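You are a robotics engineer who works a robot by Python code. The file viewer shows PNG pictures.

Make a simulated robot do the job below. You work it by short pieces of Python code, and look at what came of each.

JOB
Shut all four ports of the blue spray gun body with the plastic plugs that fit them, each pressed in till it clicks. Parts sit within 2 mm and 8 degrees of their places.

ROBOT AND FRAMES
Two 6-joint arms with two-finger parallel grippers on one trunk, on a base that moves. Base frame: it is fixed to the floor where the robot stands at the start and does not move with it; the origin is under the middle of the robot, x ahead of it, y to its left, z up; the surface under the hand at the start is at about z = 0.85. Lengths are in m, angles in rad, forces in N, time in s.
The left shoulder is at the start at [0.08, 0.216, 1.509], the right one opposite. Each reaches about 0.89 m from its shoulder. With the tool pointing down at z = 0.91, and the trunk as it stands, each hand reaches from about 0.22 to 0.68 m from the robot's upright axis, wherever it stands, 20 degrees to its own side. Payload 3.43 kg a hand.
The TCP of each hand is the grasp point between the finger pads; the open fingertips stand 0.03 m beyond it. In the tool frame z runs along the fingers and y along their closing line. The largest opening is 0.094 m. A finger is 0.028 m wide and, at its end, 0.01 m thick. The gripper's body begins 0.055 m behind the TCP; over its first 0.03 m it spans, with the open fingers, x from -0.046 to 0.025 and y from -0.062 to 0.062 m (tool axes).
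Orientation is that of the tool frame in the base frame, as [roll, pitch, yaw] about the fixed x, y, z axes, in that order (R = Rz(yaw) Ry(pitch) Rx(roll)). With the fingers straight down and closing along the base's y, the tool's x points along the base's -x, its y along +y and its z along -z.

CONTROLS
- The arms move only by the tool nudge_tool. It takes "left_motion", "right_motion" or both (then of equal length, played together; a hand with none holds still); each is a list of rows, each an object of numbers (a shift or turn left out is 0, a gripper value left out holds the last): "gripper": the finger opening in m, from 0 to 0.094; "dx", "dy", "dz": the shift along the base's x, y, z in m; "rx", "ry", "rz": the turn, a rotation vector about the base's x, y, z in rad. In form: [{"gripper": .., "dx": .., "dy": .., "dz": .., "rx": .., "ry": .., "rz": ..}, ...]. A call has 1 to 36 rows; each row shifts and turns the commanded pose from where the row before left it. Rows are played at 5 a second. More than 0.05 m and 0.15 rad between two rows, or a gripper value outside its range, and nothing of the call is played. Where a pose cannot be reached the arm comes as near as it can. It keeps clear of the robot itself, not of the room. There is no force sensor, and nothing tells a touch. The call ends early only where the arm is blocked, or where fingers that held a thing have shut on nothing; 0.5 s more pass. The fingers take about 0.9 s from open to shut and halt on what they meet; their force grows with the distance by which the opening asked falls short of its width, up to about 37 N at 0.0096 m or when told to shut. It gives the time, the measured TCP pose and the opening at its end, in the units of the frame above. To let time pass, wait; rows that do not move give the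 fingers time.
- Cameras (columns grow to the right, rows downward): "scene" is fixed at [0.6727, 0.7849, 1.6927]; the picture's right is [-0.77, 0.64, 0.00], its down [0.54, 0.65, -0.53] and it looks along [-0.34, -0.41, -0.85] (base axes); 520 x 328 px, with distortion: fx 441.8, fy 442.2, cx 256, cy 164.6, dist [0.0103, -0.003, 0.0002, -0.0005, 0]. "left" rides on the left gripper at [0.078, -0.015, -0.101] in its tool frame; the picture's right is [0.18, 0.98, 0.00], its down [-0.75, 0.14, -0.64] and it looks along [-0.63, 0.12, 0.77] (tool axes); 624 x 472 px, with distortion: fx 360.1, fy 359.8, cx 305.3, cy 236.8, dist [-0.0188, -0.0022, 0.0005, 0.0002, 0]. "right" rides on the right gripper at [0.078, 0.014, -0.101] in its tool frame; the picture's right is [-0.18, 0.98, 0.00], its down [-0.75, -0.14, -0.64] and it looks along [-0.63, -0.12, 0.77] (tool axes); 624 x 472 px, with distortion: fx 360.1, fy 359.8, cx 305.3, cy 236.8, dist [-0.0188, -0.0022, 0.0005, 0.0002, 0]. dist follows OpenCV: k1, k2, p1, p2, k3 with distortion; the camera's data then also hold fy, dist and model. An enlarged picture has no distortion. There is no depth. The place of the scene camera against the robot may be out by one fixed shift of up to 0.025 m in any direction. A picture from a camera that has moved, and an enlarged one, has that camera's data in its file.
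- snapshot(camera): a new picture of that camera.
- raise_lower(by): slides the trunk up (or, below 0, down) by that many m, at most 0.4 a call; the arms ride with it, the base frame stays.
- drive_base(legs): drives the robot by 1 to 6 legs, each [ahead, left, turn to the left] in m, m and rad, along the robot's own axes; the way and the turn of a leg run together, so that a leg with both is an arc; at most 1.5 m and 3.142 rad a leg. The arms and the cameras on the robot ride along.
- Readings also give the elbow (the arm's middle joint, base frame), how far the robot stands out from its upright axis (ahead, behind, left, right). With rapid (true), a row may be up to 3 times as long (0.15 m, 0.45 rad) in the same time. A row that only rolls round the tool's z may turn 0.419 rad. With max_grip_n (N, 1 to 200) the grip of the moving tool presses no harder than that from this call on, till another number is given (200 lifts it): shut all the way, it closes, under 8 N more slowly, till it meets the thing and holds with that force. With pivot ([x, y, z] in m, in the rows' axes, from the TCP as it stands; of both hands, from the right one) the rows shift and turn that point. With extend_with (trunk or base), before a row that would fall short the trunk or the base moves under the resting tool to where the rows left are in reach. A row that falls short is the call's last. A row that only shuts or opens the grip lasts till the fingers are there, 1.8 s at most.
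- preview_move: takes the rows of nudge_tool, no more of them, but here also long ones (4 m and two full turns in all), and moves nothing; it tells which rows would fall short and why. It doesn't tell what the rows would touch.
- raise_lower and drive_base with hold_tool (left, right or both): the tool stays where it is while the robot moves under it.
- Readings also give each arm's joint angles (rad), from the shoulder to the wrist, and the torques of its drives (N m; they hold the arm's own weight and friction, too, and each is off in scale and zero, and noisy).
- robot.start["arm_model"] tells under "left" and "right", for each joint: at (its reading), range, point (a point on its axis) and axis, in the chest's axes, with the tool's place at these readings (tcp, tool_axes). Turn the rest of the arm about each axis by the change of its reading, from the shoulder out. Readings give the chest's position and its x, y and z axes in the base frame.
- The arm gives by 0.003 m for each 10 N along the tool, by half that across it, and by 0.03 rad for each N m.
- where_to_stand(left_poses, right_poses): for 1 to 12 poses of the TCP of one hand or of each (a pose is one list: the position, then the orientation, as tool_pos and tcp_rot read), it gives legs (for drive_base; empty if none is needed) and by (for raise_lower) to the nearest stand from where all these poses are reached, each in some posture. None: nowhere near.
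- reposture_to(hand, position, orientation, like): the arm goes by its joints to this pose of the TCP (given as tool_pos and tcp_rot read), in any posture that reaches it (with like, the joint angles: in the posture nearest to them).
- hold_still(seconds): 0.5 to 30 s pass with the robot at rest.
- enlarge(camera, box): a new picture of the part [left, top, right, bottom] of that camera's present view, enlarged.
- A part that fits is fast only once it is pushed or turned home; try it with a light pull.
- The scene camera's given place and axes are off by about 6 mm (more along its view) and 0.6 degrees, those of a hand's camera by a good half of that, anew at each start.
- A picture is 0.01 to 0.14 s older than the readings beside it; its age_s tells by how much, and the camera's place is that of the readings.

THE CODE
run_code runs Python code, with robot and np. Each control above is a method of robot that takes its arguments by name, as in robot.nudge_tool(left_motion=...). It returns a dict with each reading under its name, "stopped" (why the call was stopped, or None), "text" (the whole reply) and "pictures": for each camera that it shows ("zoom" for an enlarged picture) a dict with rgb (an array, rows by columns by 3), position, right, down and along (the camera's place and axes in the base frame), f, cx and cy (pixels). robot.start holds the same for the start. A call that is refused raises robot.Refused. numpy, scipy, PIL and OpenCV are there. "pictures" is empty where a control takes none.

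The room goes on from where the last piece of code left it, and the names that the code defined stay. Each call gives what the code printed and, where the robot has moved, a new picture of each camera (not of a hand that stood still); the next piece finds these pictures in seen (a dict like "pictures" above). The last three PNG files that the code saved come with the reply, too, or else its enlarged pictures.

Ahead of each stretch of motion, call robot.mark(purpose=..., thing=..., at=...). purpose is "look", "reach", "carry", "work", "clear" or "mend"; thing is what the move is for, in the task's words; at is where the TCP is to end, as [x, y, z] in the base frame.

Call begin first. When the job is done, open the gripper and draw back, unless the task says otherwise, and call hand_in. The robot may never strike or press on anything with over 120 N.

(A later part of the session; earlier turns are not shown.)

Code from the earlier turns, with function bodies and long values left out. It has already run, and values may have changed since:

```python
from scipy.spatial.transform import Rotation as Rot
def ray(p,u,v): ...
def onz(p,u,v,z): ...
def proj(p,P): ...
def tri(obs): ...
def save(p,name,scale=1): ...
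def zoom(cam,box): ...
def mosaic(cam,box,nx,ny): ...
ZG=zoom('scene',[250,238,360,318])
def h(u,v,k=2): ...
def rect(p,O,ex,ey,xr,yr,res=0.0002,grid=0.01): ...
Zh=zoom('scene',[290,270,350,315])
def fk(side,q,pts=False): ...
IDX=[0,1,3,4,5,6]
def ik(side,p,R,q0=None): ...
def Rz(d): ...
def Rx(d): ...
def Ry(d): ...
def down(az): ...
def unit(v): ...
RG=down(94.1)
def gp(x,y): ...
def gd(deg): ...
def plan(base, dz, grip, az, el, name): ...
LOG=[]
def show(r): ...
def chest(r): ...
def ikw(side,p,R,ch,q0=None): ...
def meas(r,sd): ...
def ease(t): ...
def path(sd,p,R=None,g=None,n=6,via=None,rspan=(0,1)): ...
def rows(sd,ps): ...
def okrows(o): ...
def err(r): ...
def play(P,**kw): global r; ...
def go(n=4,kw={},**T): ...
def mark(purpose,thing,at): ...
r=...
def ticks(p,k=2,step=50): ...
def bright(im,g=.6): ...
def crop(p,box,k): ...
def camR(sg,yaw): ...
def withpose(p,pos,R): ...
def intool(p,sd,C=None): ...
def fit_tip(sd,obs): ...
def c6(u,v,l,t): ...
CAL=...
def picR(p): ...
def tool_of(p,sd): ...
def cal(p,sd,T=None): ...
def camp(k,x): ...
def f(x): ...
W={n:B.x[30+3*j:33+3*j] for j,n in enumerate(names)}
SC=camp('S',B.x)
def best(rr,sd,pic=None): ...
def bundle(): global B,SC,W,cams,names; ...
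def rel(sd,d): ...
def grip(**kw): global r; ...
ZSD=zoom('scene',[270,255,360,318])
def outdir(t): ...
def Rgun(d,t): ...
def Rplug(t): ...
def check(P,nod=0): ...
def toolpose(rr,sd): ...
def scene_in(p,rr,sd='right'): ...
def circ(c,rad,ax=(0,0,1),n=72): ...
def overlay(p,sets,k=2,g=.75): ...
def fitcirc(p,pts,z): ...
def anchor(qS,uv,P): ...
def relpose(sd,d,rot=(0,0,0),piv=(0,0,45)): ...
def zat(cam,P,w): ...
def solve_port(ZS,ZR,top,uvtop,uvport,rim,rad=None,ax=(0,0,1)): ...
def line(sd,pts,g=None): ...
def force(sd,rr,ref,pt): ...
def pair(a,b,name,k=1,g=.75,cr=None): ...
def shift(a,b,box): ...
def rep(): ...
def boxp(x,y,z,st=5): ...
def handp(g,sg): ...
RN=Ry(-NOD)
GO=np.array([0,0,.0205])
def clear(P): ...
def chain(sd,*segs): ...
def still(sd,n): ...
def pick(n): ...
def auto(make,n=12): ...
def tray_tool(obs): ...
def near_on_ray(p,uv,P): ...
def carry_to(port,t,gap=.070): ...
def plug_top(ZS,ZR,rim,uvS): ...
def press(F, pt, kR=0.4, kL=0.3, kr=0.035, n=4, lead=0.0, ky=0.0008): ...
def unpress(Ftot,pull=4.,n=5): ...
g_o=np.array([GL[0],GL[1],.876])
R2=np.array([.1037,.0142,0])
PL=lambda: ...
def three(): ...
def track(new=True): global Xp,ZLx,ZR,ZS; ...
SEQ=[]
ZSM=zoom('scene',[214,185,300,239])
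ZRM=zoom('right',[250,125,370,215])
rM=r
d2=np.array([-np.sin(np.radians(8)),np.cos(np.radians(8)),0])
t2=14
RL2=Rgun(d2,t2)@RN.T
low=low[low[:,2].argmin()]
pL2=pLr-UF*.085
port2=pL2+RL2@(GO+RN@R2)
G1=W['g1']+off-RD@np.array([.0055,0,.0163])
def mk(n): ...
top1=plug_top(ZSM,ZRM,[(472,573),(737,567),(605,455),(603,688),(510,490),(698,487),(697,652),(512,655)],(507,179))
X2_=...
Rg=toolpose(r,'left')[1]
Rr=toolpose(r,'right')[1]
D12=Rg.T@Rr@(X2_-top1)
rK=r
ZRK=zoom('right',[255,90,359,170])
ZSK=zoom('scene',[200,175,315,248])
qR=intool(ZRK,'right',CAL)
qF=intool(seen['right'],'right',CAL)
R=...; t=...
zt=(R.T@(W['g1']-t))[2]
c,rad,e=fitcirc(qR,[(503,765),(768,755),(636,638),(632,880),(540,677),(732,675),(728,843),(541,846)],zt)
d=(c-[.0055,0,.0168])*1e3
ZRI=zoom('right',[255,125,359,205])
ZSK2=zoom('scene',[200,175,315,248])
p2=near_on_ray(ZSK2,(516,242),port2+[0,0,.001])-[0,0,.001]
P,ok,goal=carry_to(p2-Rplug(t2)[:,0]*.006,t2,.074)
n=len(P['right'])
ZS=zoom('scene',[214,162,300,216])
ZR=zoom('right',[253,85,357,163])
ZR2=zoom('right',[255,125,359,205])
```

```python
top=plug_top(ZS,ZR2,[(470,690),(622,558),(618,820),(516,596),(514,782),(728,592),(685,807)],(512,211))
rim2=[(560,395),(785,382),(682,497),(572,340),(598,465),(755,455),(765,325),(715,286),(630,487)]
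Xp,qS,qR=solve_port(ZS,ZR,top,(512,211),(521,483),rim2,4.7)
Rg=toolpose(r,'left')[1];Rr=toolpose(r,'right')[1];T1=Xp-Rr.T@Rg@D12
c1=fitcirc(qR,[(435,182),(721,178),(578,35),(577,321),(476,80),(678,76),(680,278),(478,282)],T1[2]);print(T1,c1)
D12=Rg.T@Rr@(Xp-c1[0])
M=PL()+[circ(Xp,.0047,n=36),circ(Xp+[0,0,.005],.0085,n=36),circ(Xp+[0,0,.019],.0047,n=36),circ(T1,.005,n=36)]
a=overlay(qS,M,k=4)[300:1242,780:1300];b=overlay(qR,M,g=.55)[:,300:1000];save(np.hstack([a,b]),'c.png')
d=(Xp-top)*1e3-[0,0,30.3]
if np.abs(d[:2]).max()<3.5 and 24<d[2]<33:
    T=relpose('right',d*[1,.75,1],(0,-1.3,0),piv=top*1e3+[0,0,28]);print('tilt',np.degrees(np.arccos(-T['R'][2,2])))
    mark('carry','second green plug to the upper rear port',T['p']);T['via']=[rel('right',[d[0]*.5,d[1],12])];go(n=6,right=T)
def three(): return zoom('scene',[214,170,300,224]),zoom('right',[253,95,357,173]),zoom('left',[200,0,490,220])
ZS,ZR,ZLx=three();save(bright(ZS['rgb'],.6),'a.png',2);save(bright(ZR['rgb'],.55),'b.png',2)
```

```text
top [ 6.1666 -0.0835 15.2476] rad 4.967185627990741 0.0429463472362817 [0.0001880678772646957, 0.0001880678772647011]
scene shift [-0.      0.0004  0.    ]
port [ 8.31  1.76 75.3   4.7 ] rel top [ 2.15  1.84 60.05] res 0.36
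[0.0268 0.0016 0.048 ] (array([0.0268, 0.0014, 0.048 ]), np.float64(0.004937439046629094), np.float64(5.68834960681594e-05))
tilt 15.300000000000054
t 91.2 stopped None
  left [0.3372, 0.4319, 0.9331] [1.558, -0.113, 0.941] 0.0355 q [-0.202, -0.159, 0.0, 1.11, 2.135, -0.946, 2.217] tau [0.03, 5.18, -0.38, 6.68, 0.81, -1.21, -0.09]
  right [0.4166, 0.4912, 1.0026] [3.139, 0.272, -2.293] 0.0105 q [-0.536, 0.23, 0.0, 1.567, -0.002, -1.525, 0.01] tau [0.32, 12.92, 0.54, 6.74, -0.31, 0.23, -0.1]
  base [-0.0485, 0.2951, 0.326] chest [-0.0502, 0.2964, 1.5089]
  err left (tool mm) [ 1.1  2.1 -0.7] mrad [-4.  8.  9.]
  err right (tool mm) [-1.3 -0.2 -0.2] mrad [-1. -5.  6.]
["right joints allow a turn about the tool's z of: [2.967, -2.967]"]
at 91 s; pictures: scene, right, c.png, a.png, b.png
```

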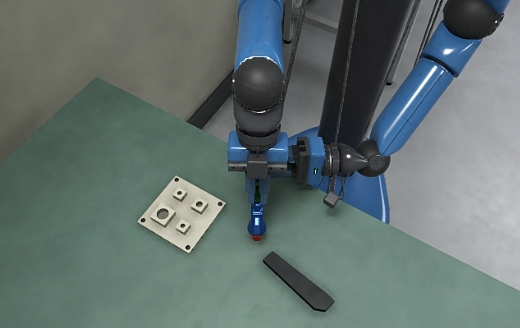

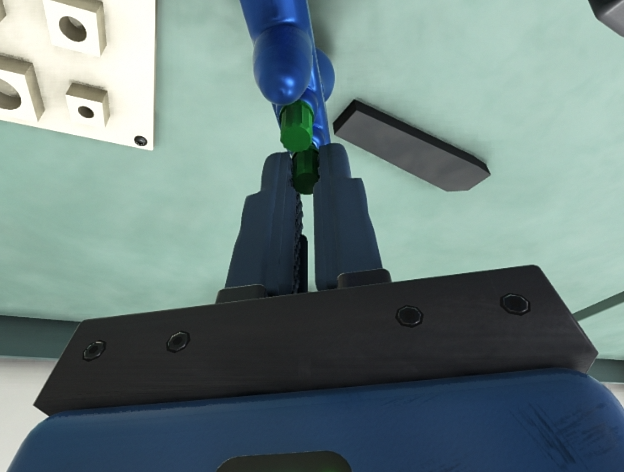

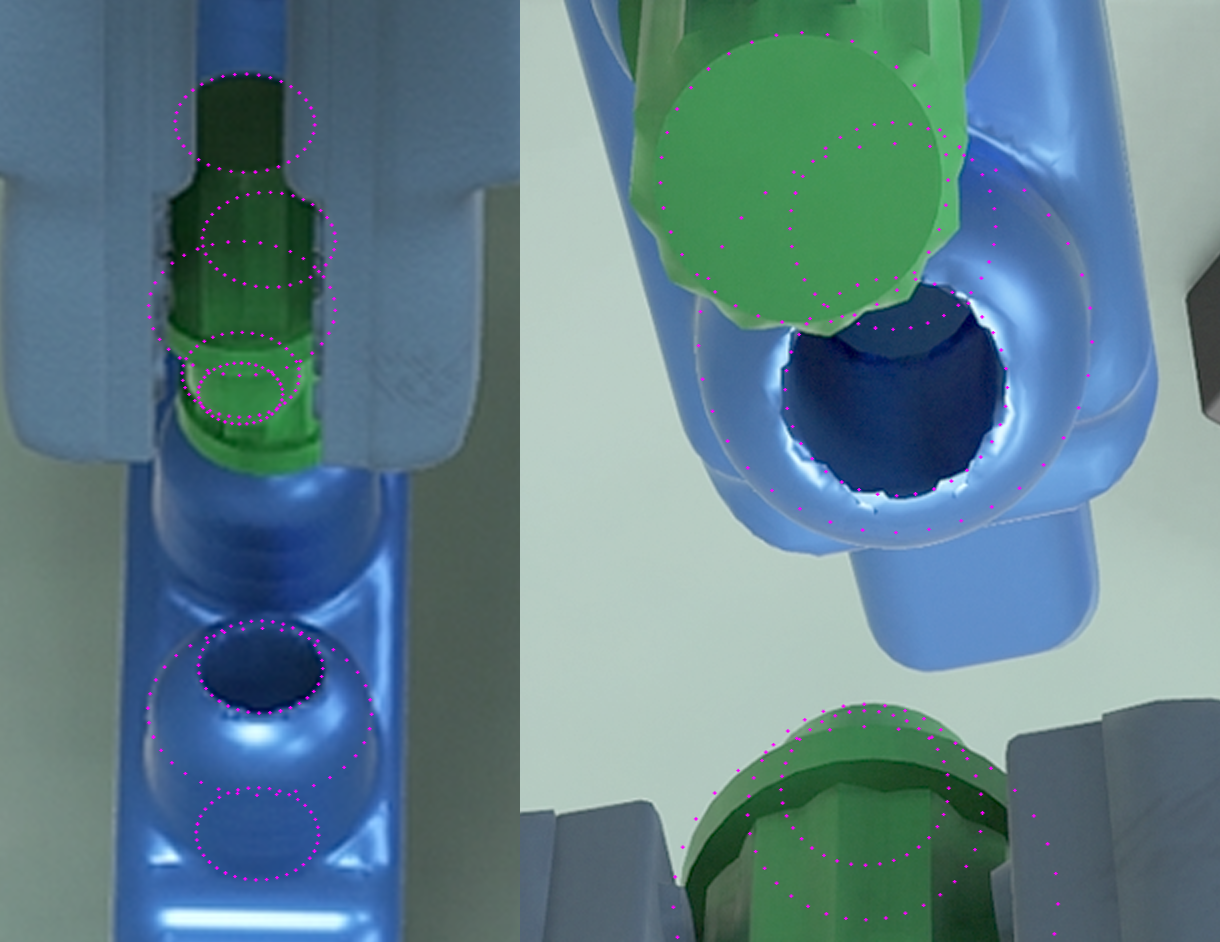

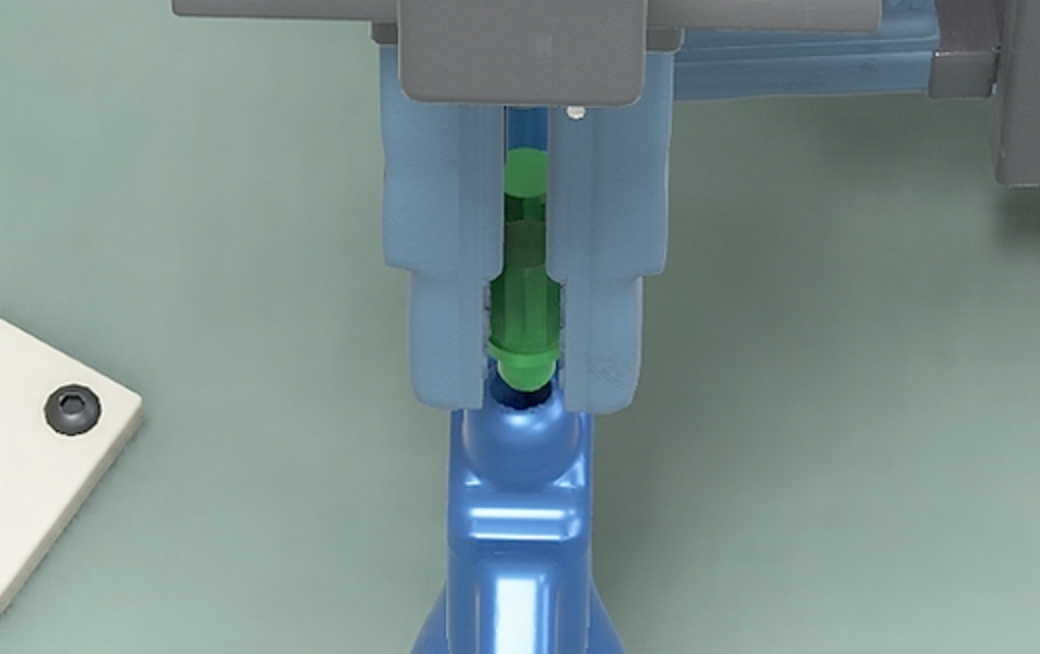

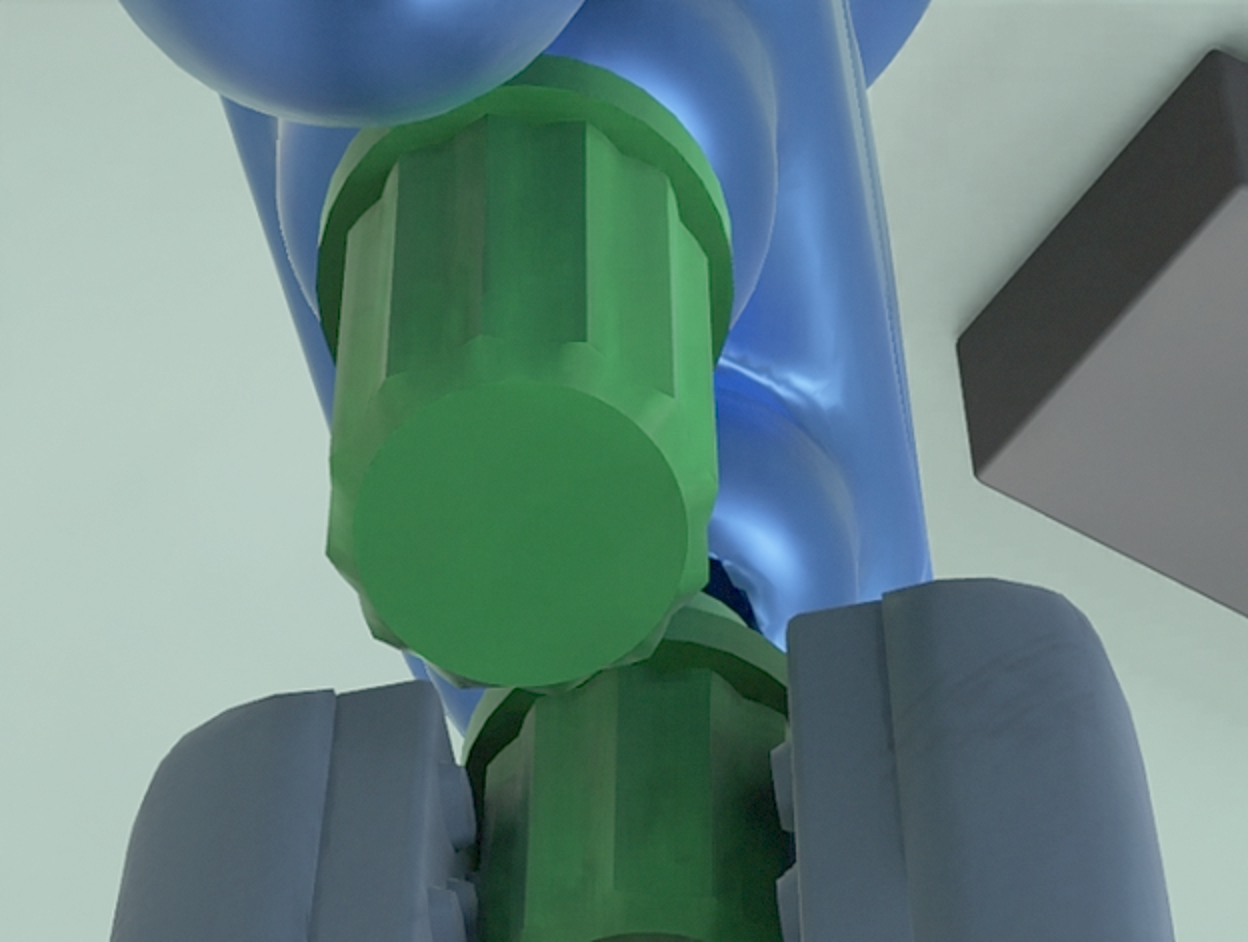

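```python
Z0=(ZS,ZR);uvT=np.array((527,244.));uvM=np.array((521,385.5));rim0=np.array([(355,537),(688,533),(522,381),(520,686),(405,426),(640,424),(638,643),(403,645)],float)
def track(new=True):
    global ZS,ZR,Xp,ZLx
    if new:ZS,ZR,ZLx=three()
    sp=shift(Z0[0],ZS,(195,105,330,190));sg=shift(Z0[0],ZS,(218,235,302,320));sr=shift(Z0[1],ZR,(158,185,352,335));print(sp,sg,sr)
    qS=anchor(scene_in(ZS,r),uvT+2*sp[:2],top);qR=intool(ZR,'right',CAL)
    D=toolpose(r,'right')[1].T@toolpose(r,'left')[1]@D12
    c,rad,e=fitcirc(qR,rim0+2*sr[:2],.018);q2=dict(qR);q2['position']=qR['position']+D
    Xp,e=tri([(q2,*proj(qR,c)[0]),(qS,*h(*(uvM+2*sg[:2])))]);print('rel top',((Xp-top)*1e3).round(2),e)
    M=PL()+[circ(Xp,.0047,n=36),circ(Xp+[0,0,.005],.0085,n=36),circ(Xp-D,.005,n=36)]
    a=overlay(qS,M,k=4,g=.6)[250:1192,780:1300];b=overlay(qR,M,g=.55)[:,300:1000];save(np.hstack([a,b]),'a.png');save(bright(ZLx['rgb']),'c.png');SEQ.append((ZS,ZR,ZLx))
SEQ=[];track(False)
```

```text
[-0.   -0.02  1.  ] [0. 0. 1.] [-0.01  0.    1.  ]
scene shift [-0.     -0.0001  0.    ]
rel top [-0.35 -0.4  29.84] [0.00010865438002868976, 0.00010865438002867924]
at 91 s; pictures: a.png, c.png
```

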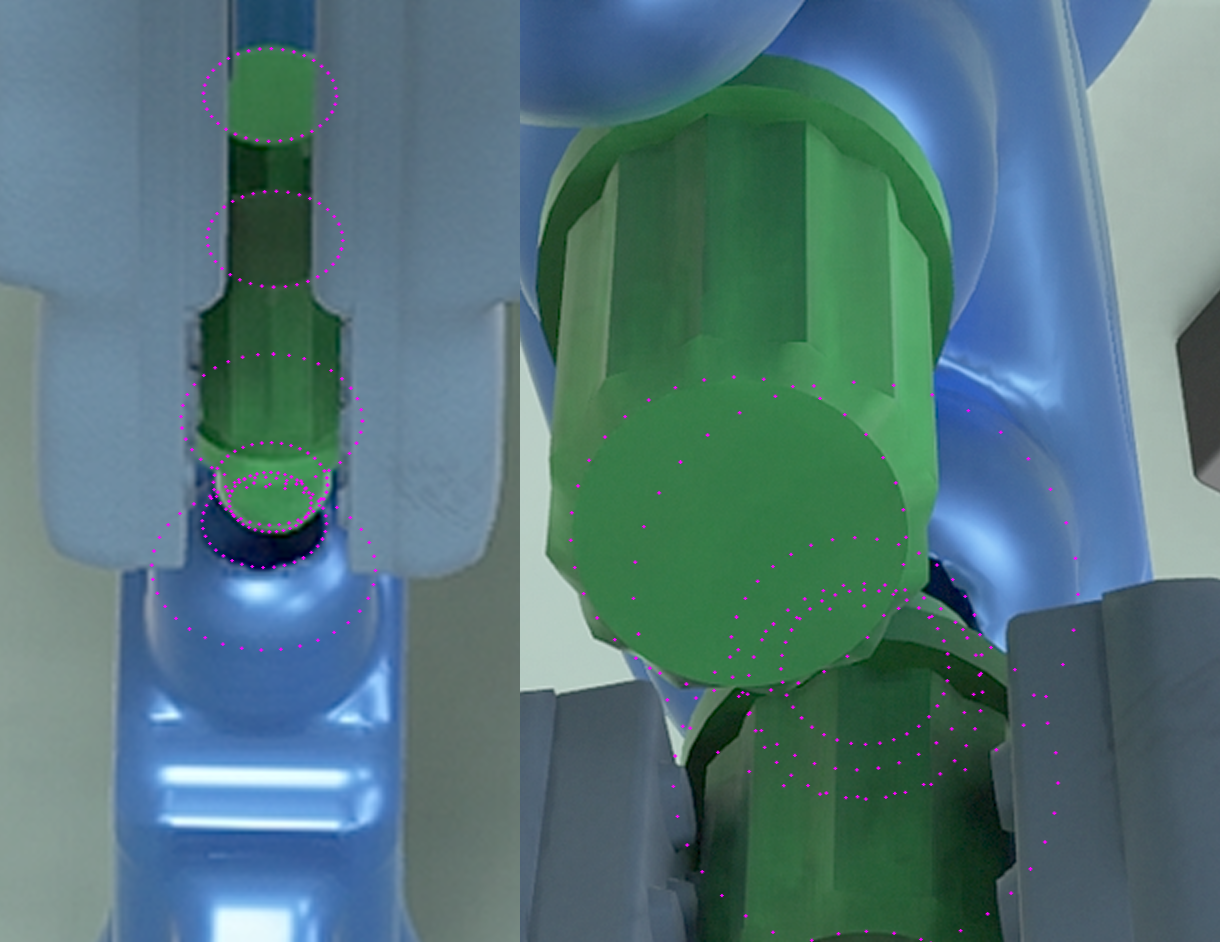

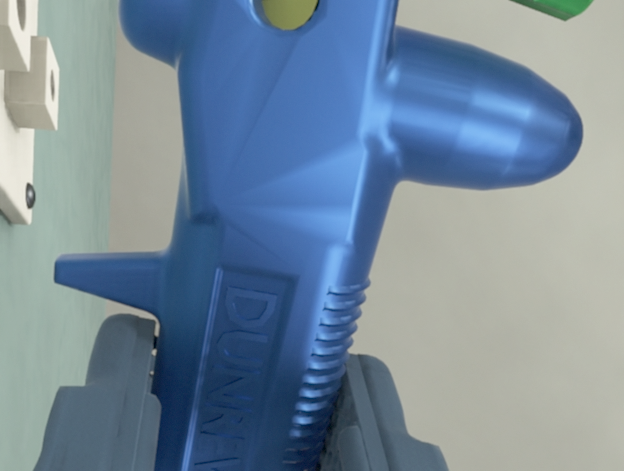

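```python
ref=r;ptR=top*1e3+[0,0,22]
mark('work','press the second green plug into the upper rear port',rel('right',[-.2,-.35,17]))
play({'right':line('right',[[-.2,-.35,z_] for z_ in (.3,1.3,2.6,4,5.5)])});force('right',r,ref,ptR);track()
```

```text
t 92.5 stopped None
  left [0.337, 0.432, 0.933] [1.556, -0.113, 0.941] 0.0355 q [-0.202, -0.159, 0.0, 1.108, 2.138, -0.948, 2.213] tau [-0.2, 4.68, -0.13, 7.2, 0.88, -0.92, 0.0]
  right [0.4182, 0.4929, 0.9967] [3.141, 0.272, -2.293] 0.0104 q [-0.536, 0.232, 0.0, 1.55, -0.003, -1.508, 0.012] tau [-1.06, 12.61, 0.74, 6.8, 0.09, 0.11, -0.09]
  base [-0.0485, 0.2951, 0.326] chest [-0.0501, 0.2963, 1.5089]
  err left (tool mm) [ 1.1  2.  -0.9] mrad [-6.  8.  9.]
  err right (tool mm) [-1.8  0.   0.7] mrad [ 1. -5.  6.]
["right joints allow a turn about the tool's z of: [2.967, -2.967]"]
force on right in right tool axes [-0.5 -1.9  0.5]
[-0.68 12.43  0.96] [ 1.06 -0.25  0.99] [-3.59 10.15  0.77]
scene shift [ 0.0001 -0.0002 -0.0001]
rel top [ 0.93 -0.09 25.77] [4.4248338762423794e-05, 4.4248338762429106e-05]
at 92 s; pictures: scene, right, a.png, c.png
```

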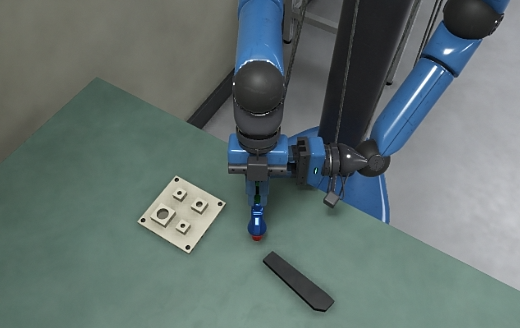

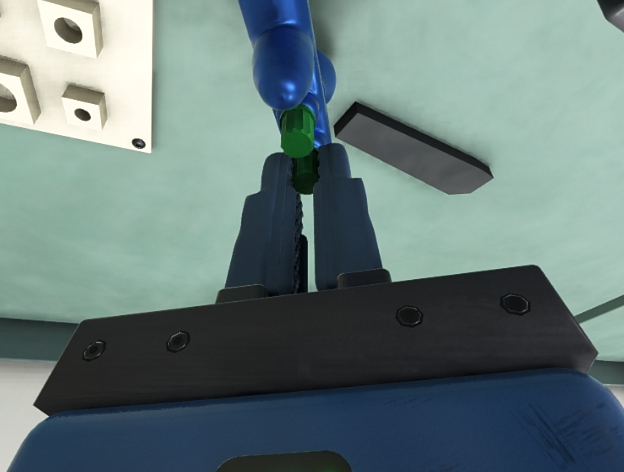

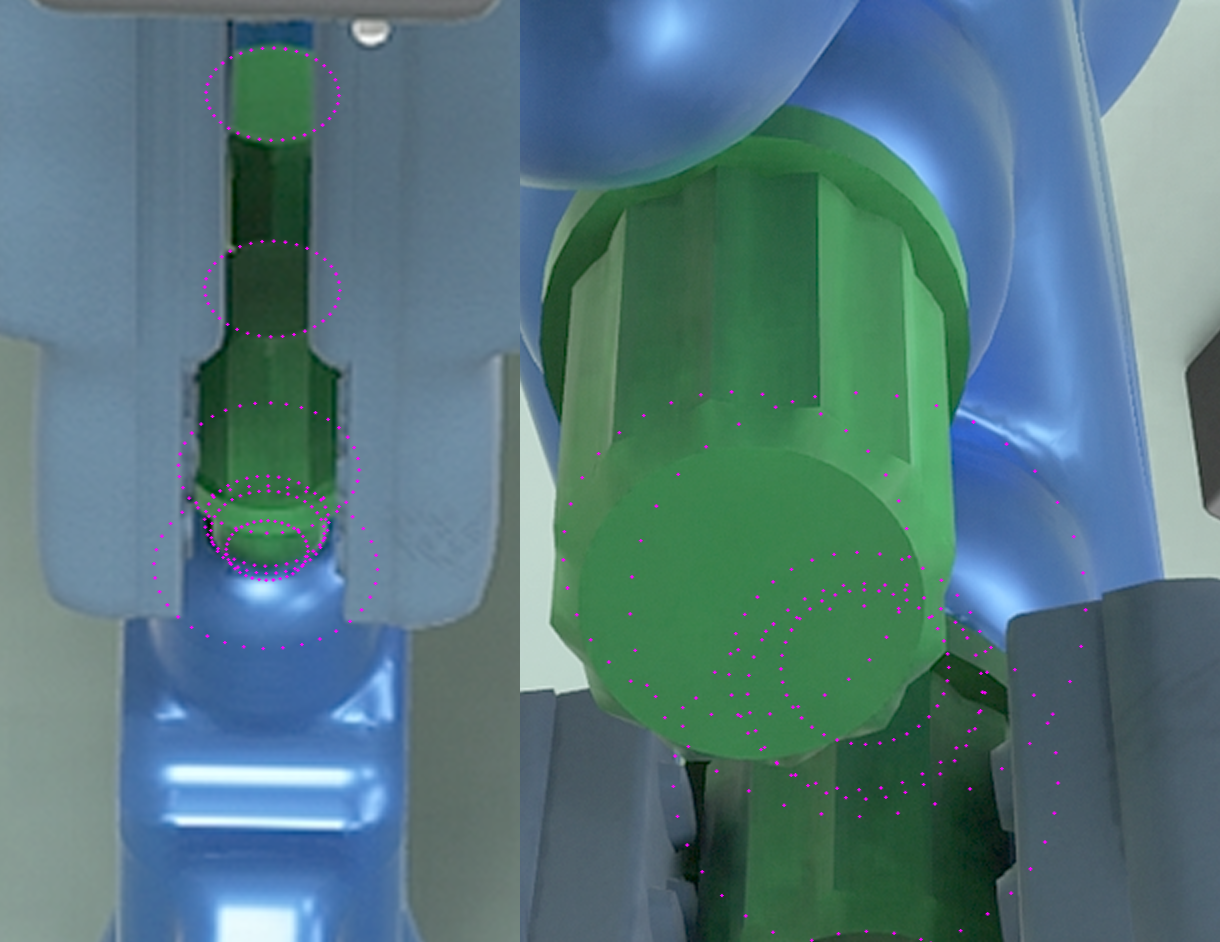

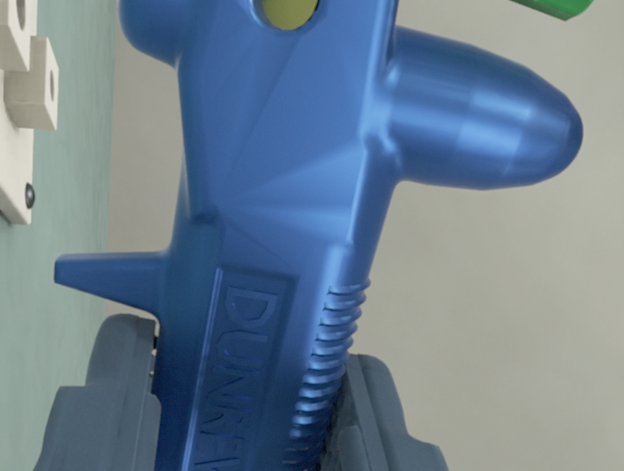

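```python
Z0=(Z0[0],ZR);rim0=np.array([(358,603),(703,600),(530,443),(529,757),(410,490),(653,488),(651,713),(408,715)],float)
play({'right':line('right',[[0,-.1,z_] for z_ in (1,3,5,6.7,8,8.8)])});force('right',r,ref,ptR);force('left',r,ref,(GO+RN@R2)*1e3);track();over=4.
if (Xp-top)[2]<.022:
    play({'right':line('right',[[0,0,z_] for z_ in (1.5,3)])});force('right',r,ref,ptR);force('left',r,ref,(GO+RN@R2)*1e3);track();over+=3
```

```text
t 93.8 stopped None
  left [0.3373, 0.4321, 0.9333] [1.557, -0.108, 0.942] 0.0355 q [-0.202, -0.157, 0.0, 1.108, 2.136, -0.944, 2.22] tau [-0.8, 4.53, -0.28, 6.86, 0.44, -1.6, -0.17]
  right [0.4189, 0.4916, 0.9928] [3.141, 0.274, -2.293] 0.0104 q [-0.534, 0.237, 0.0, 1.525, -0.002, -1.489, 0.01] tau [0.29, 11.41, 1.52, 4.32, -0.18, 0.44, -0.18]
  base [-0.0485, 0.2951, 0.326] chest [-0.0497, 0.2961, 1.5083]
  err left (tool mm) [ 1.4  2.3 -0.7] mrad [-5.  9.  4.]
  err right (tool mm) [-0.2 -1.3 -4.5] mrad [ 1. -7.  6.]
["right joints allow a turn about the tool's z of: [2.967, -2.967]"]
force on right in right tool axes [ 0.8 -0.4 -7.7]
force on left in right tool axes [-1.9  0.7  0.8]
[-1.78 26.8   0.94] [1.15 0.7  0.98] [-2.3  25.07  0.81]
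scene shift [-0.0002 -0.0007  0.0002]
rel top [ 0.8   0.28 20.02] [5.72255497329756e-05, 5.7225549732965545e-05]
t 94.4 stopped None
  left [0.3375, 0.4324, 0.9335] [1.556, -0.105, 0.944] 0.0355 q [-0.201, -0.157, 0.0, 1.107, 2.138, -0.944, 2.222] tau [-1.64, 3.76, -0.22, 6.71, 0.24, -2.14, -0.29]
  right [0.419, 0.4921, 0.9927] [3.141, 0.275, -2.292] 0.0104 q [-0.534, 0.239, 0.0, 1.522, -0.002, -1.487, 0.01] tau [-0.73, 9.6, 1.33, 2.89, -0.14, 0.54, -0.12]
  base [-0.0485, 0.2951, 0.326] chest [-0.0513, 0.2968, 1.5081]
  err left (tool mm) [ 1.8  2.4 -0.7] mrad [-6. 12.  1.]
  err right (tool mm) [-0.6 -1.  -7.3] mrad [ 1. -8.  5.]
["right joints allow a turn about the tool's z of: [2.967, -2.967]"]
force on right in right tool axes [  1.1  -1.  -13. ]
force on left in right tool axes [-4.1  0.   2.3]
[-0.95 28.61  0.95] [1.85 2.17 0.99] [-3.03 24.89  0.81]
scene shift [-0.0004 -0.001   0.0004]
rel top [ 0.98  0.26 20.05] [7.878462326241998e-05, 7.878462326241604e-05]
at 94 s; pictures: scene, right, a.png, c.png
```

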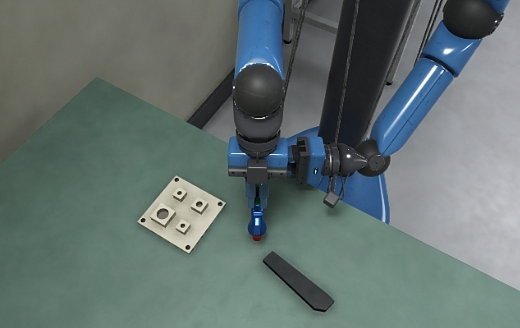

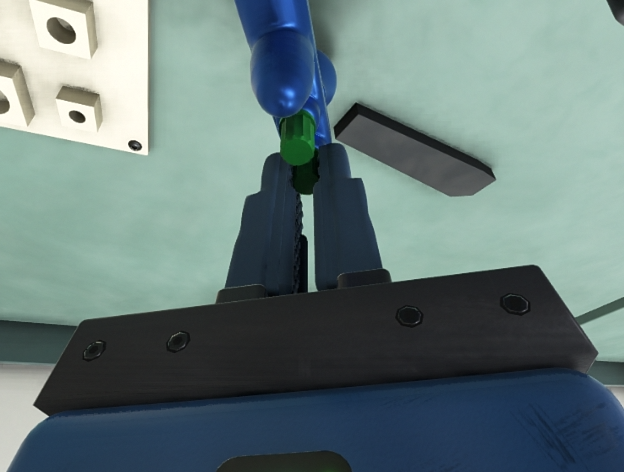

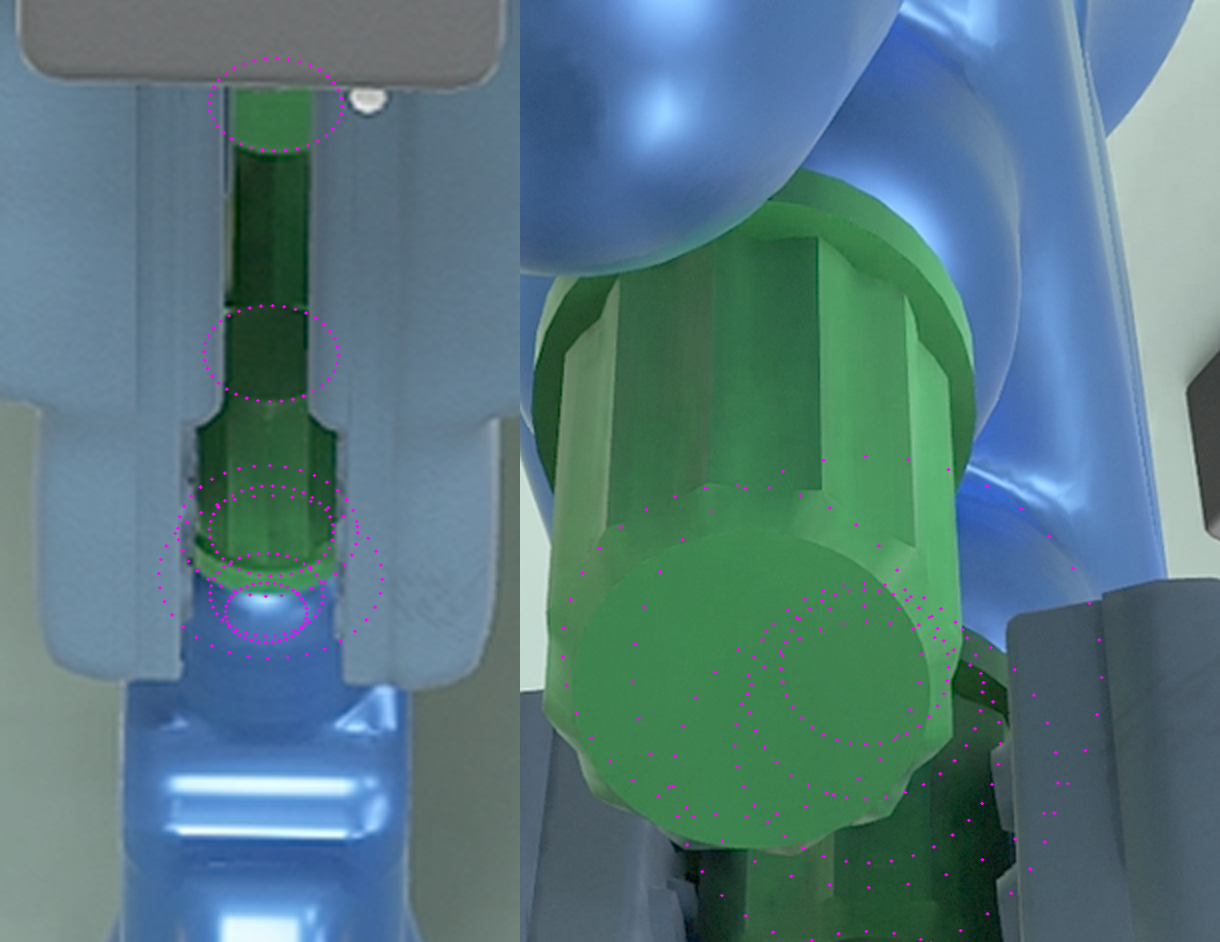

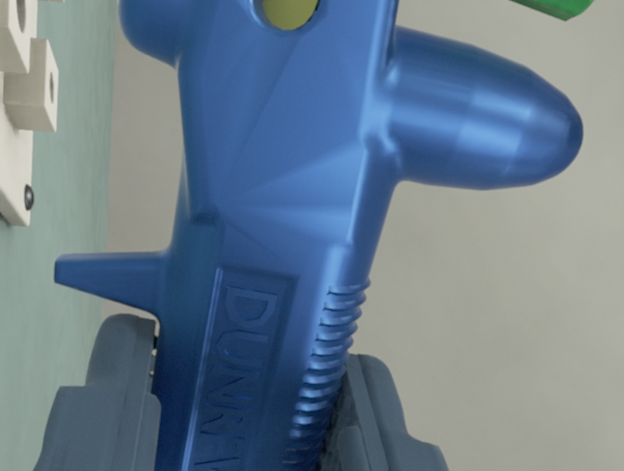

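```python
play({'right':line('right',[[0,0,z_] for z_ in (1,2)])});force('right',r,ref,ptR);pressed=three()
mark('work','light pull on the second green plug',rel('right',[0,0,-15.5]))
play({'right':line('right',[[0,0,z_] for z_ in (-1.5,-5,-9,-12,-14.3,-15.5)])});force('right',r,ref,ptR);force('left',r,rK,(GO+RN@R2)*1e3);track()
print('gun in R',shift(pressed[1],SEQ[-1][1],(170,90,380,300)))
pair(pressed[0],SEQ[-1][0],'a.png',3,cr=(170,20,350,327),g=.6);pair(pressed[1],SEQ[-1][1],'b.png',g=.6)
```

```text
t 95.0 stopped None
  left [0.3378, 0.434, 0.9333] [1.557, -0.105, 0.944] 0.0355 q [-0.201, -0.155, 0.0, 1.107, 2.135, -0.942, 2.227] tau [-1.8, 3.77, -0.49, 6.55, 0.06, -2.26, -0.28]
  right [0.4192, 0.4921, 0.9927] [3.139, 0.275, -2.292] 0.0104 q [-0.532, 0.241, 0.0, 1.52, 0.0, -1.485, 0.009] tau [0.91, 8.54, 1.51, 1.08, -0.35, 0.69, -0.2]
  base [-0.0485, 0.2952, 0.326] chest [-0.0513, 0.2957, 1.5097]
  err left (tool mm) [ 3.2  2.1 -1.4] mrad [-5. 12.  1.]
  err right (tool mm) [-0.8 -1.2 -9.3] mrad [-1. -8.  5.]
["right joints allow a turn about the tool's z of: [2.967, -2.967]"]
force on right in right tool axes [  1.7   0.4 -18.7]
t 96.7 stopped None
  left [0.3372, 0.4318, 0.9323] [1.557, -0.11, 0.943] 0.0355 q [-0.202, -0.159, 0.0, 1.11, 2.136, -0.944, 2.218] tau [-0.38, 4.8, -0.08, 7.36, 0.79, -1.04, -0.09]
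  right [0.4162, 0.4921, 0.9988] [3.141, 0.27, -2.295] 0.0104 q [-0.536, 0.234, 0.0, 1.553, -0.003, -1.515, 0.012] tau [-0.33, 13.37, 1.55, 7.12, 0.07, 0.19, -0.23]
  base [-0.0485, 0.2951, 0.326] chest [-0.0488, 0.2965, 1.5075]
  err left (tool mm) [ 1.   1.3 -0.6] mrad [-5. 10.  6.]
  err right (tool mm) [-0.5  1.1 -0.2] mrad [ 2. -3.  8.]
["right joints allow a turn about the tool's z of: [2.967, -2.967]"]
force on right in right tool axes [-0.1 -1.5  1.4]
force on left in right tool axes [ 0.3  0.9 -1.9]
[ 0.2  10.56  0.98] [ 1.69 -0.14  0.99] [ -2.8  -13.01   0.99]
scene shift [ 0.0002 -0.0004 -0.0002]
rel top [ 0.22  0.01 25.9 ] [0.00010691553640823946, 0.00010691553640824345]
gun in R [ -5.14 -41.53   0.86]
at 97 s; pictures: scene, right, c.png, a.png, b.png
```

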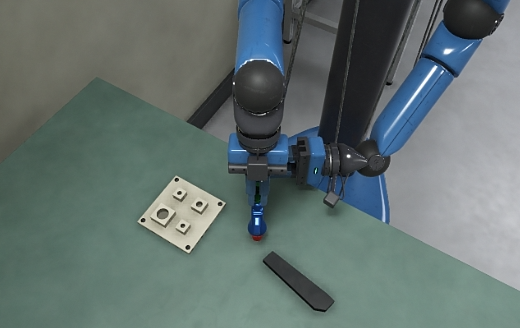

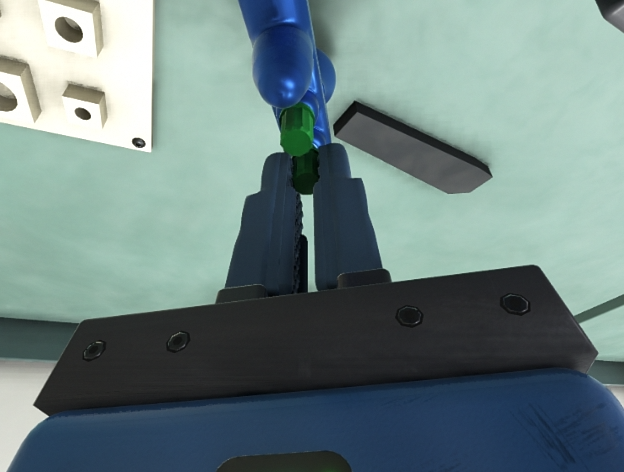

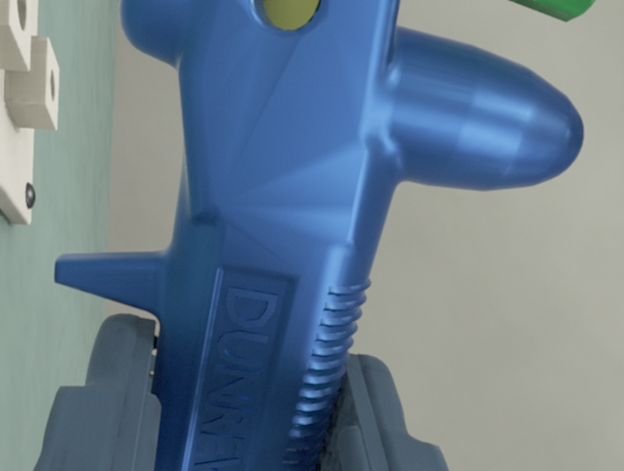

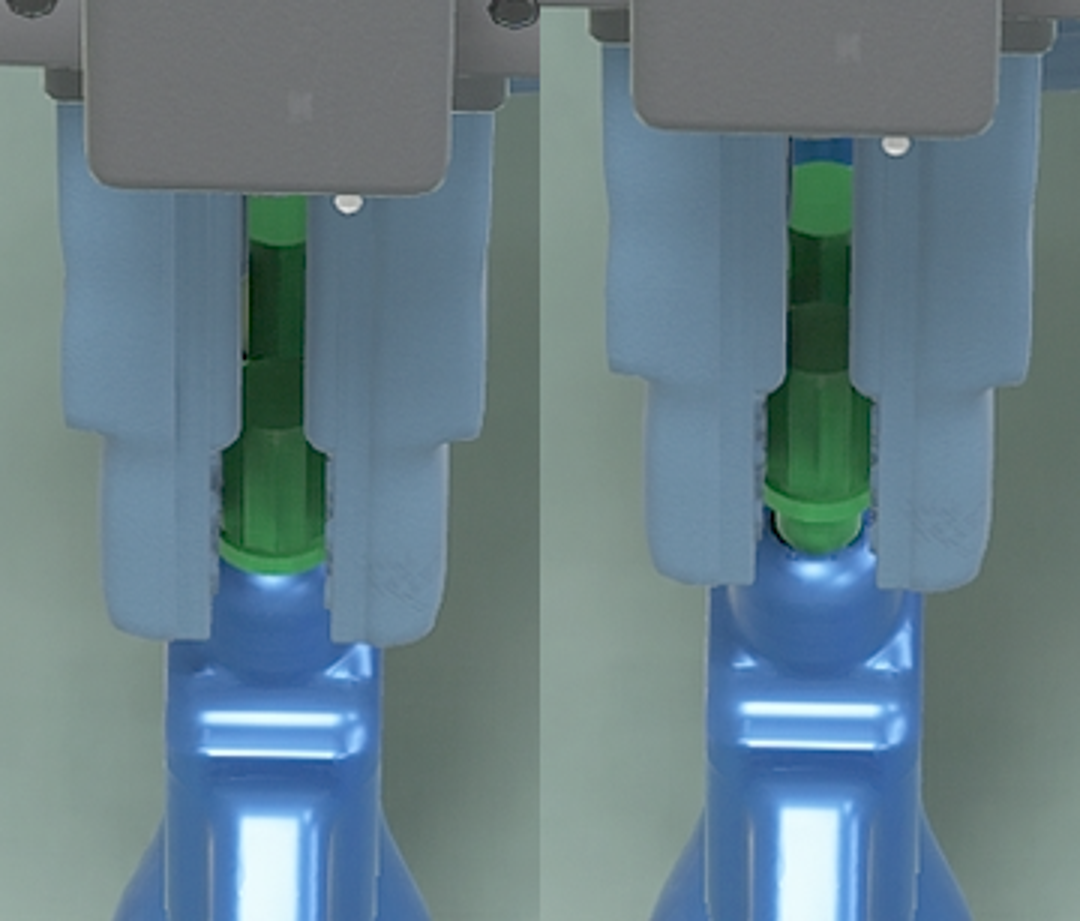

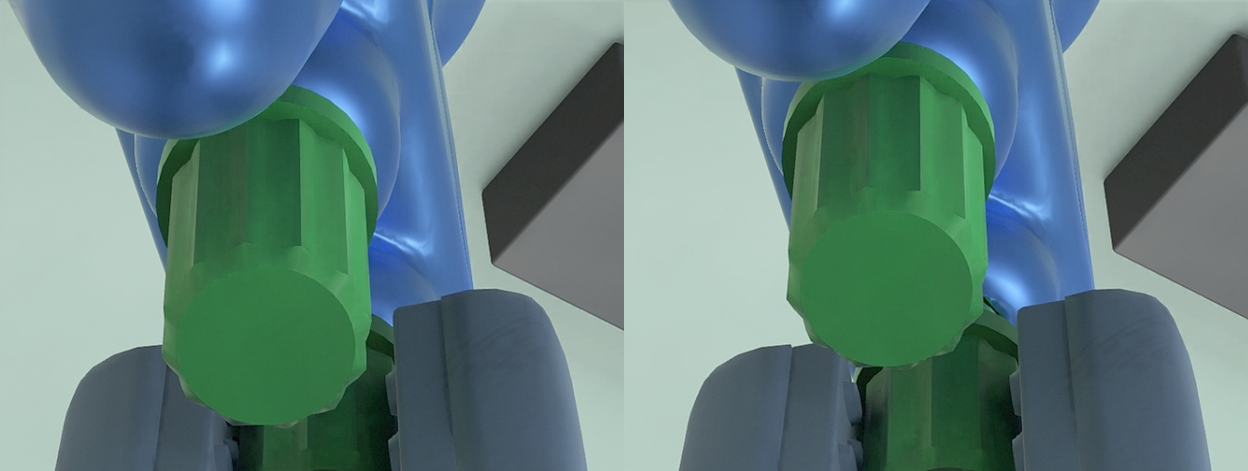

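```python
byT={rr['time']:rr for rr in LOG}
def wrench(sd,rr,refs,pt):
    q=np.array(rr[sd+'_joint angles']);J=[];T0,A0=fk(sd,q);P0=T0+A0@np.array(pt)*1e-3
    for i in IDX:
        q2=q.copy();q2[i]+=1e-4;T,A=fk(sd,q2);J.append(np.r_[A0.T@(T+A@np.array(pt)*1e-3-P0),Rot.from_matrix(A0.T@A).as_rotvec()]/1e-4)
    w=1/np.array([.5,.5,.4,.1,.1,.05]);dt=(np.array(rr[sd+'_joint torques'])-np.mean([byT[t][sd+'_joint torques'] for t in refs],0))[IDX]
    A=np.vstack([np.array(J)*w[:,None],np.c_[np.zeros((3,3)),np.eye(3)/.25]])
    return -np.linalg.lstsq(A,np.r_[dt*w,0,0,0],rcond=None)[0]
for ts,refs in (((28.3,29.3,30.9,34.1,34.8,35.3,36.9,37.5),(23.8,26.0,38.2)),((55.3,56.1,56.7,58.6),(51.3,52.1,53.3,59.6)),((76.8,77.4,78.1,79.7,80.4),(72.2,73.0,75.1,81.1)),((93.8,94.4,95.0,96.7),(89.6,91.2,92.5))):
    for t in ts: print(t,wrench('right',byT[t],refs,[3,0,36]).round(2))
    print()
qR=intool(pressed[1],'right',CAL);rr=byT[95.0]
save(bright(pressed[1]['rgb'],.55),'a.png',2);save(bright(crop(pressed[0],[215,100,310,220],8),.6),'b.png')
```

```text
28.3 [ 1.53  0.83 -4.36 -0.03 -0.02 -0.01]
29.3 [  2.77   0.81 -12.09  -0.14   0.08   0.03]
30.9 [0.21 0.98 3.5  0.1  0.02 0.1 ]
34.1 [  1.58   1.53 -15.16  -0.     0.26   0.05]
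34.8 [  3.16   0.75 -21.7   -0.18   0.12  -0.02]
35.3 [  4.17   1.55 -26.12   0.04   0.02  -0.01]
36.9 [-1.96  1.61  4.72 -0.1   0.18  0.01]
37.5 [-0.49  0.72  6.79 -0.12 -0.16 -0.03]

55.3 [  2.3    0.29 -13.45  -0.29  -0.24   0.03]
56.1 [  3.89   0.05 -20.18  -0.04  -0.19   0.04]
56.7 [  5.28  -0.39 -22.88  -0.11  -0.23  -0.06]
58.6 [-2.76 -0.79  6.48  0.07 -0.14  0.12]

76.8 [  1.14   1.18 -10.04  -0.1    0.08  -0.06]
77.4 [  3.44   0.59 -13.64  -0.15  -0.12  -0.01]
78.1 [  2.32   0.77 -16.    -0.1    0.02  -0.08]
79.7 [-1.21 -1.25  0.81 -0.19  0.14 -0.1 ]
80.4 [-2.09  0.37  6.46  0.08  0.14 -0.08]

93.8 [ 1.78  0.69 -8.56  0.11 -0.17  0.08]
94.4 [  1.83  -0.57 -13.78  -0.12  -0.11   0.03]
95.0 [  2.92   1.71 -19.66   0.17  -0.22   0.09]
96.7 [ 0.29 -0.38  0.83  0.1  -0.06  0.13]
at 97 s; pictures: a.png, b.png
```

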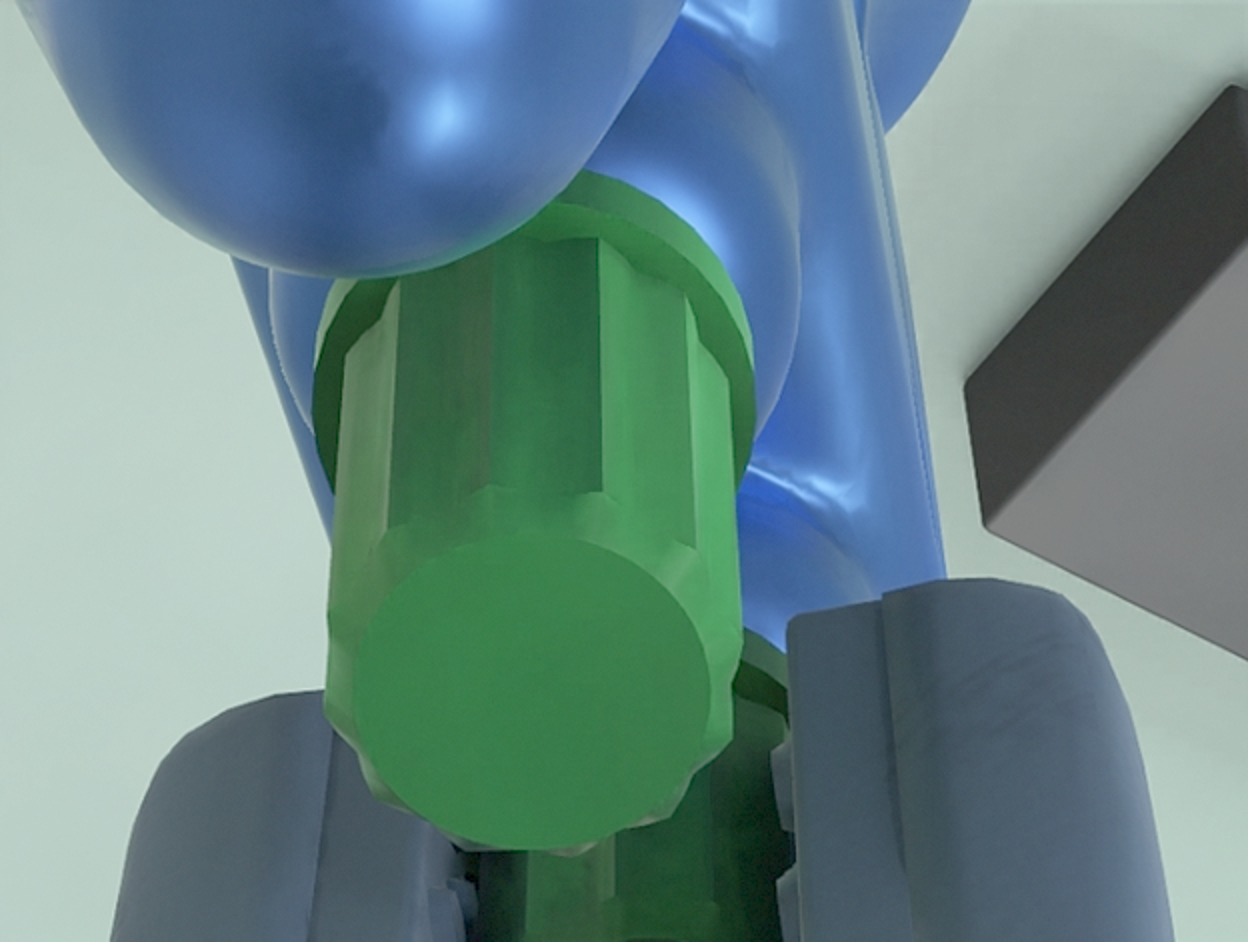

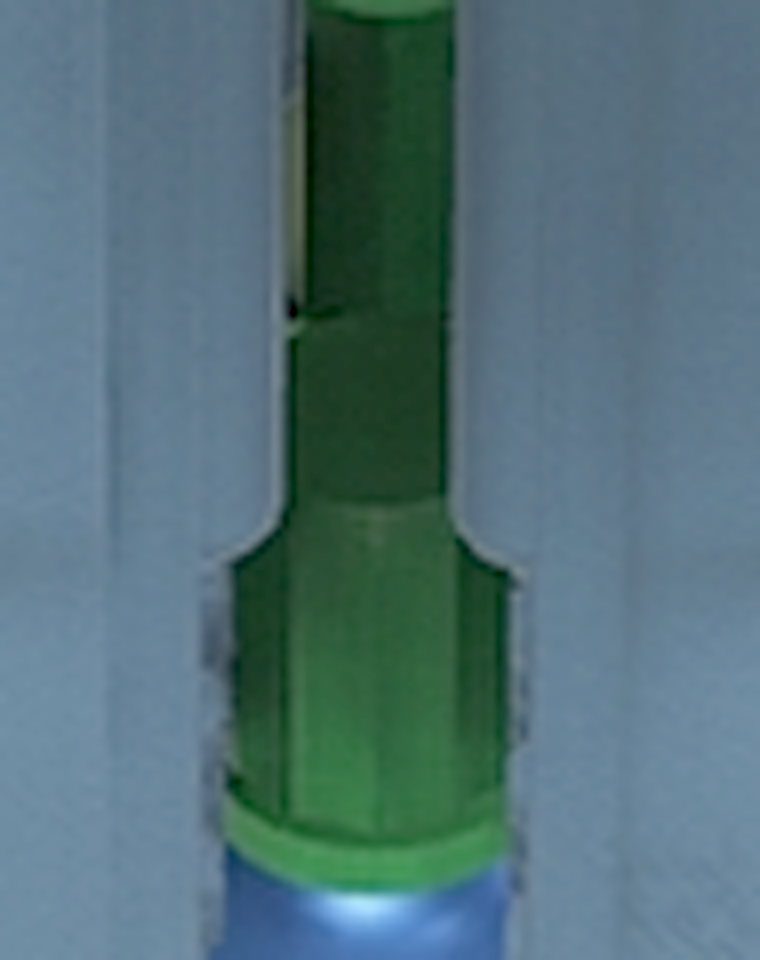

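```python
qS=anchor(scene_in(pressed[0],rr),uvT+2*shift(Z0[0],pressed[0],(195,105,330,190))[:2],top);sg=shift(Z0[0],pressed[0],(218,235,302,320))
D=toolpose(rr,'right')[1].T@toolpose(rr,'left')[1]@D12
rimP=[(355,693),(709,688),(532,531),(531,850),(408,578),(657,576),(656,803),(406,805)]
c,rad,e=fitcirc(qR,rimP,.008);q2=dict(qR);q2['position']=qR['position']+D
Xp,e=tri([(q2,*proj(qR,c)[0]),(qS,*h(*(uvM+2*sg[:2])))]);print('rel top',((Xp-top)*1e3).round(2),e)
T1=Xp-D;print('T1',T1*1e3,fitcirc(qR,rimP,T1[2]))
cf=fitcirc(qR,[(313,410),(755,400),(580,206),(660,238),(720,298),(345,295),(745,465),(325,485)],T1[2]+.017);print('flange',cf,'tilt',np.degrees((cf[0]-T1)[:2]/.017))
# the same for the first green plug, as released
qM=intool(ZRM,'right',CAL);cf=fitcirc(qM,[(440,360),(772,352),(650,216),(705,243),(750,292),(460,285),(760,410),(455,425)],top1[2]+.017);print('plug1 in tool at release',np.degrees((cf[0]-top1)[:2]/.017))
for nm,x,tt in(('now',rr,None),('plug1',rM,None)):
    a=RN.T@toolpose(x,'left')[1].T@-toolpose(x,'right')[1][:,2];print(nm,'tool axis in gun',np.degrees(np.arctan2(-a[0],a[1])),np.degrees(a[2]))
```

```text
scene shift [-0.0009 -0.0014  0.0008]
rel top [ 0.26  0.31 19.31] [8.930077919478151e-05, 8.930077919478453e-05]
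T1 [23.8784 -0.2133  6.6155] (array([ 0.0239, -0.0001,  0.0066]), np.float64(0.004889317018556739), np.float64(8.183862804312606e-05))
flange (array([ 0.0246, -0.0002,  0.0236]), np.float64(0.006803155056379255), np.float64(7.134940084928612e-05)) tilt [ 2.5116 -0.0905]
plug1 in tool at release [-0.9097  0.1868]
now tool axis in gun 9.87880228845139 0.04451535999545697
plug1 tool axis in gun 4.766906452525882 -0.11826078339561945
at 97 s; pictures: none, as the robot has not moved
```

```python
ZR3=zoom('right',[255,125,359,205])
pair(ZR2,ZR3,'a.png',2,g=.45,cr=(170,90,470,440))
print('top',shift(ZR2,ZR3,(245,385,335,425)),shift(ZR2,ZR3,(250,268,370,310)))
for nm,Z in (('Zh',Zh),('ZSD',ZSD),('ZG',ZG)):
    im=rect(withpose(Z,*SC),g_o,RG[:,0],-RG[:,1],(.07,.12),(-.025,0),res=.00005,grid=0).astype(float)
    for x0,y0,y1 in ((83.1,9.7,13),(86.7,9.7,13),(103.9,5.2,8),(107.3,5.2,8)):
        ys=np.arange(int(y0*20),int(y1*20));xs=np.arange(int((x0-1.7-70)*20),int((x0+1.7-70)*20));cs=[]
        for y in ys:
            v=im[y,xs,0];v=np.clip(v-(v.max()+v.min())/2,0,None);cs.append((v@xs)/v.sum())
        print(nm,x0,round(-np.degrees(np.arctan(np.polyfit(ys,cs,1)[0])),1),end=' | ')
    print()
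save(bright(rect(withpose(Zh,*SC),g_o+RG@[.1037,.0157,0],RG@Rz(8)[:,0],-RG@Rz(8)[:,1],(-.012,.012),(-.004,.016),res=.00003,grid=.002),.6),'b.png')
```

```text
top [0.45 0.84 0.99] [1.25 1.4  0.96]
Zh 83.1 2.5 | Zh 86.7 6.1 | Zh 103.9 4.0 | Zh 107.3 10.6 | 
ZSD 83.1 3.6 | ZSD 86.7 6.2 | ZSD 103.9 4.0 | ZSD 107.3 11.2 | 
ZG 83.1 3.2 | ZG 86.7 5.5 | ZG 103.9 5.1 | ZG 107.3 11.1 |
at 97 s; pictures: a.png, b.png
```

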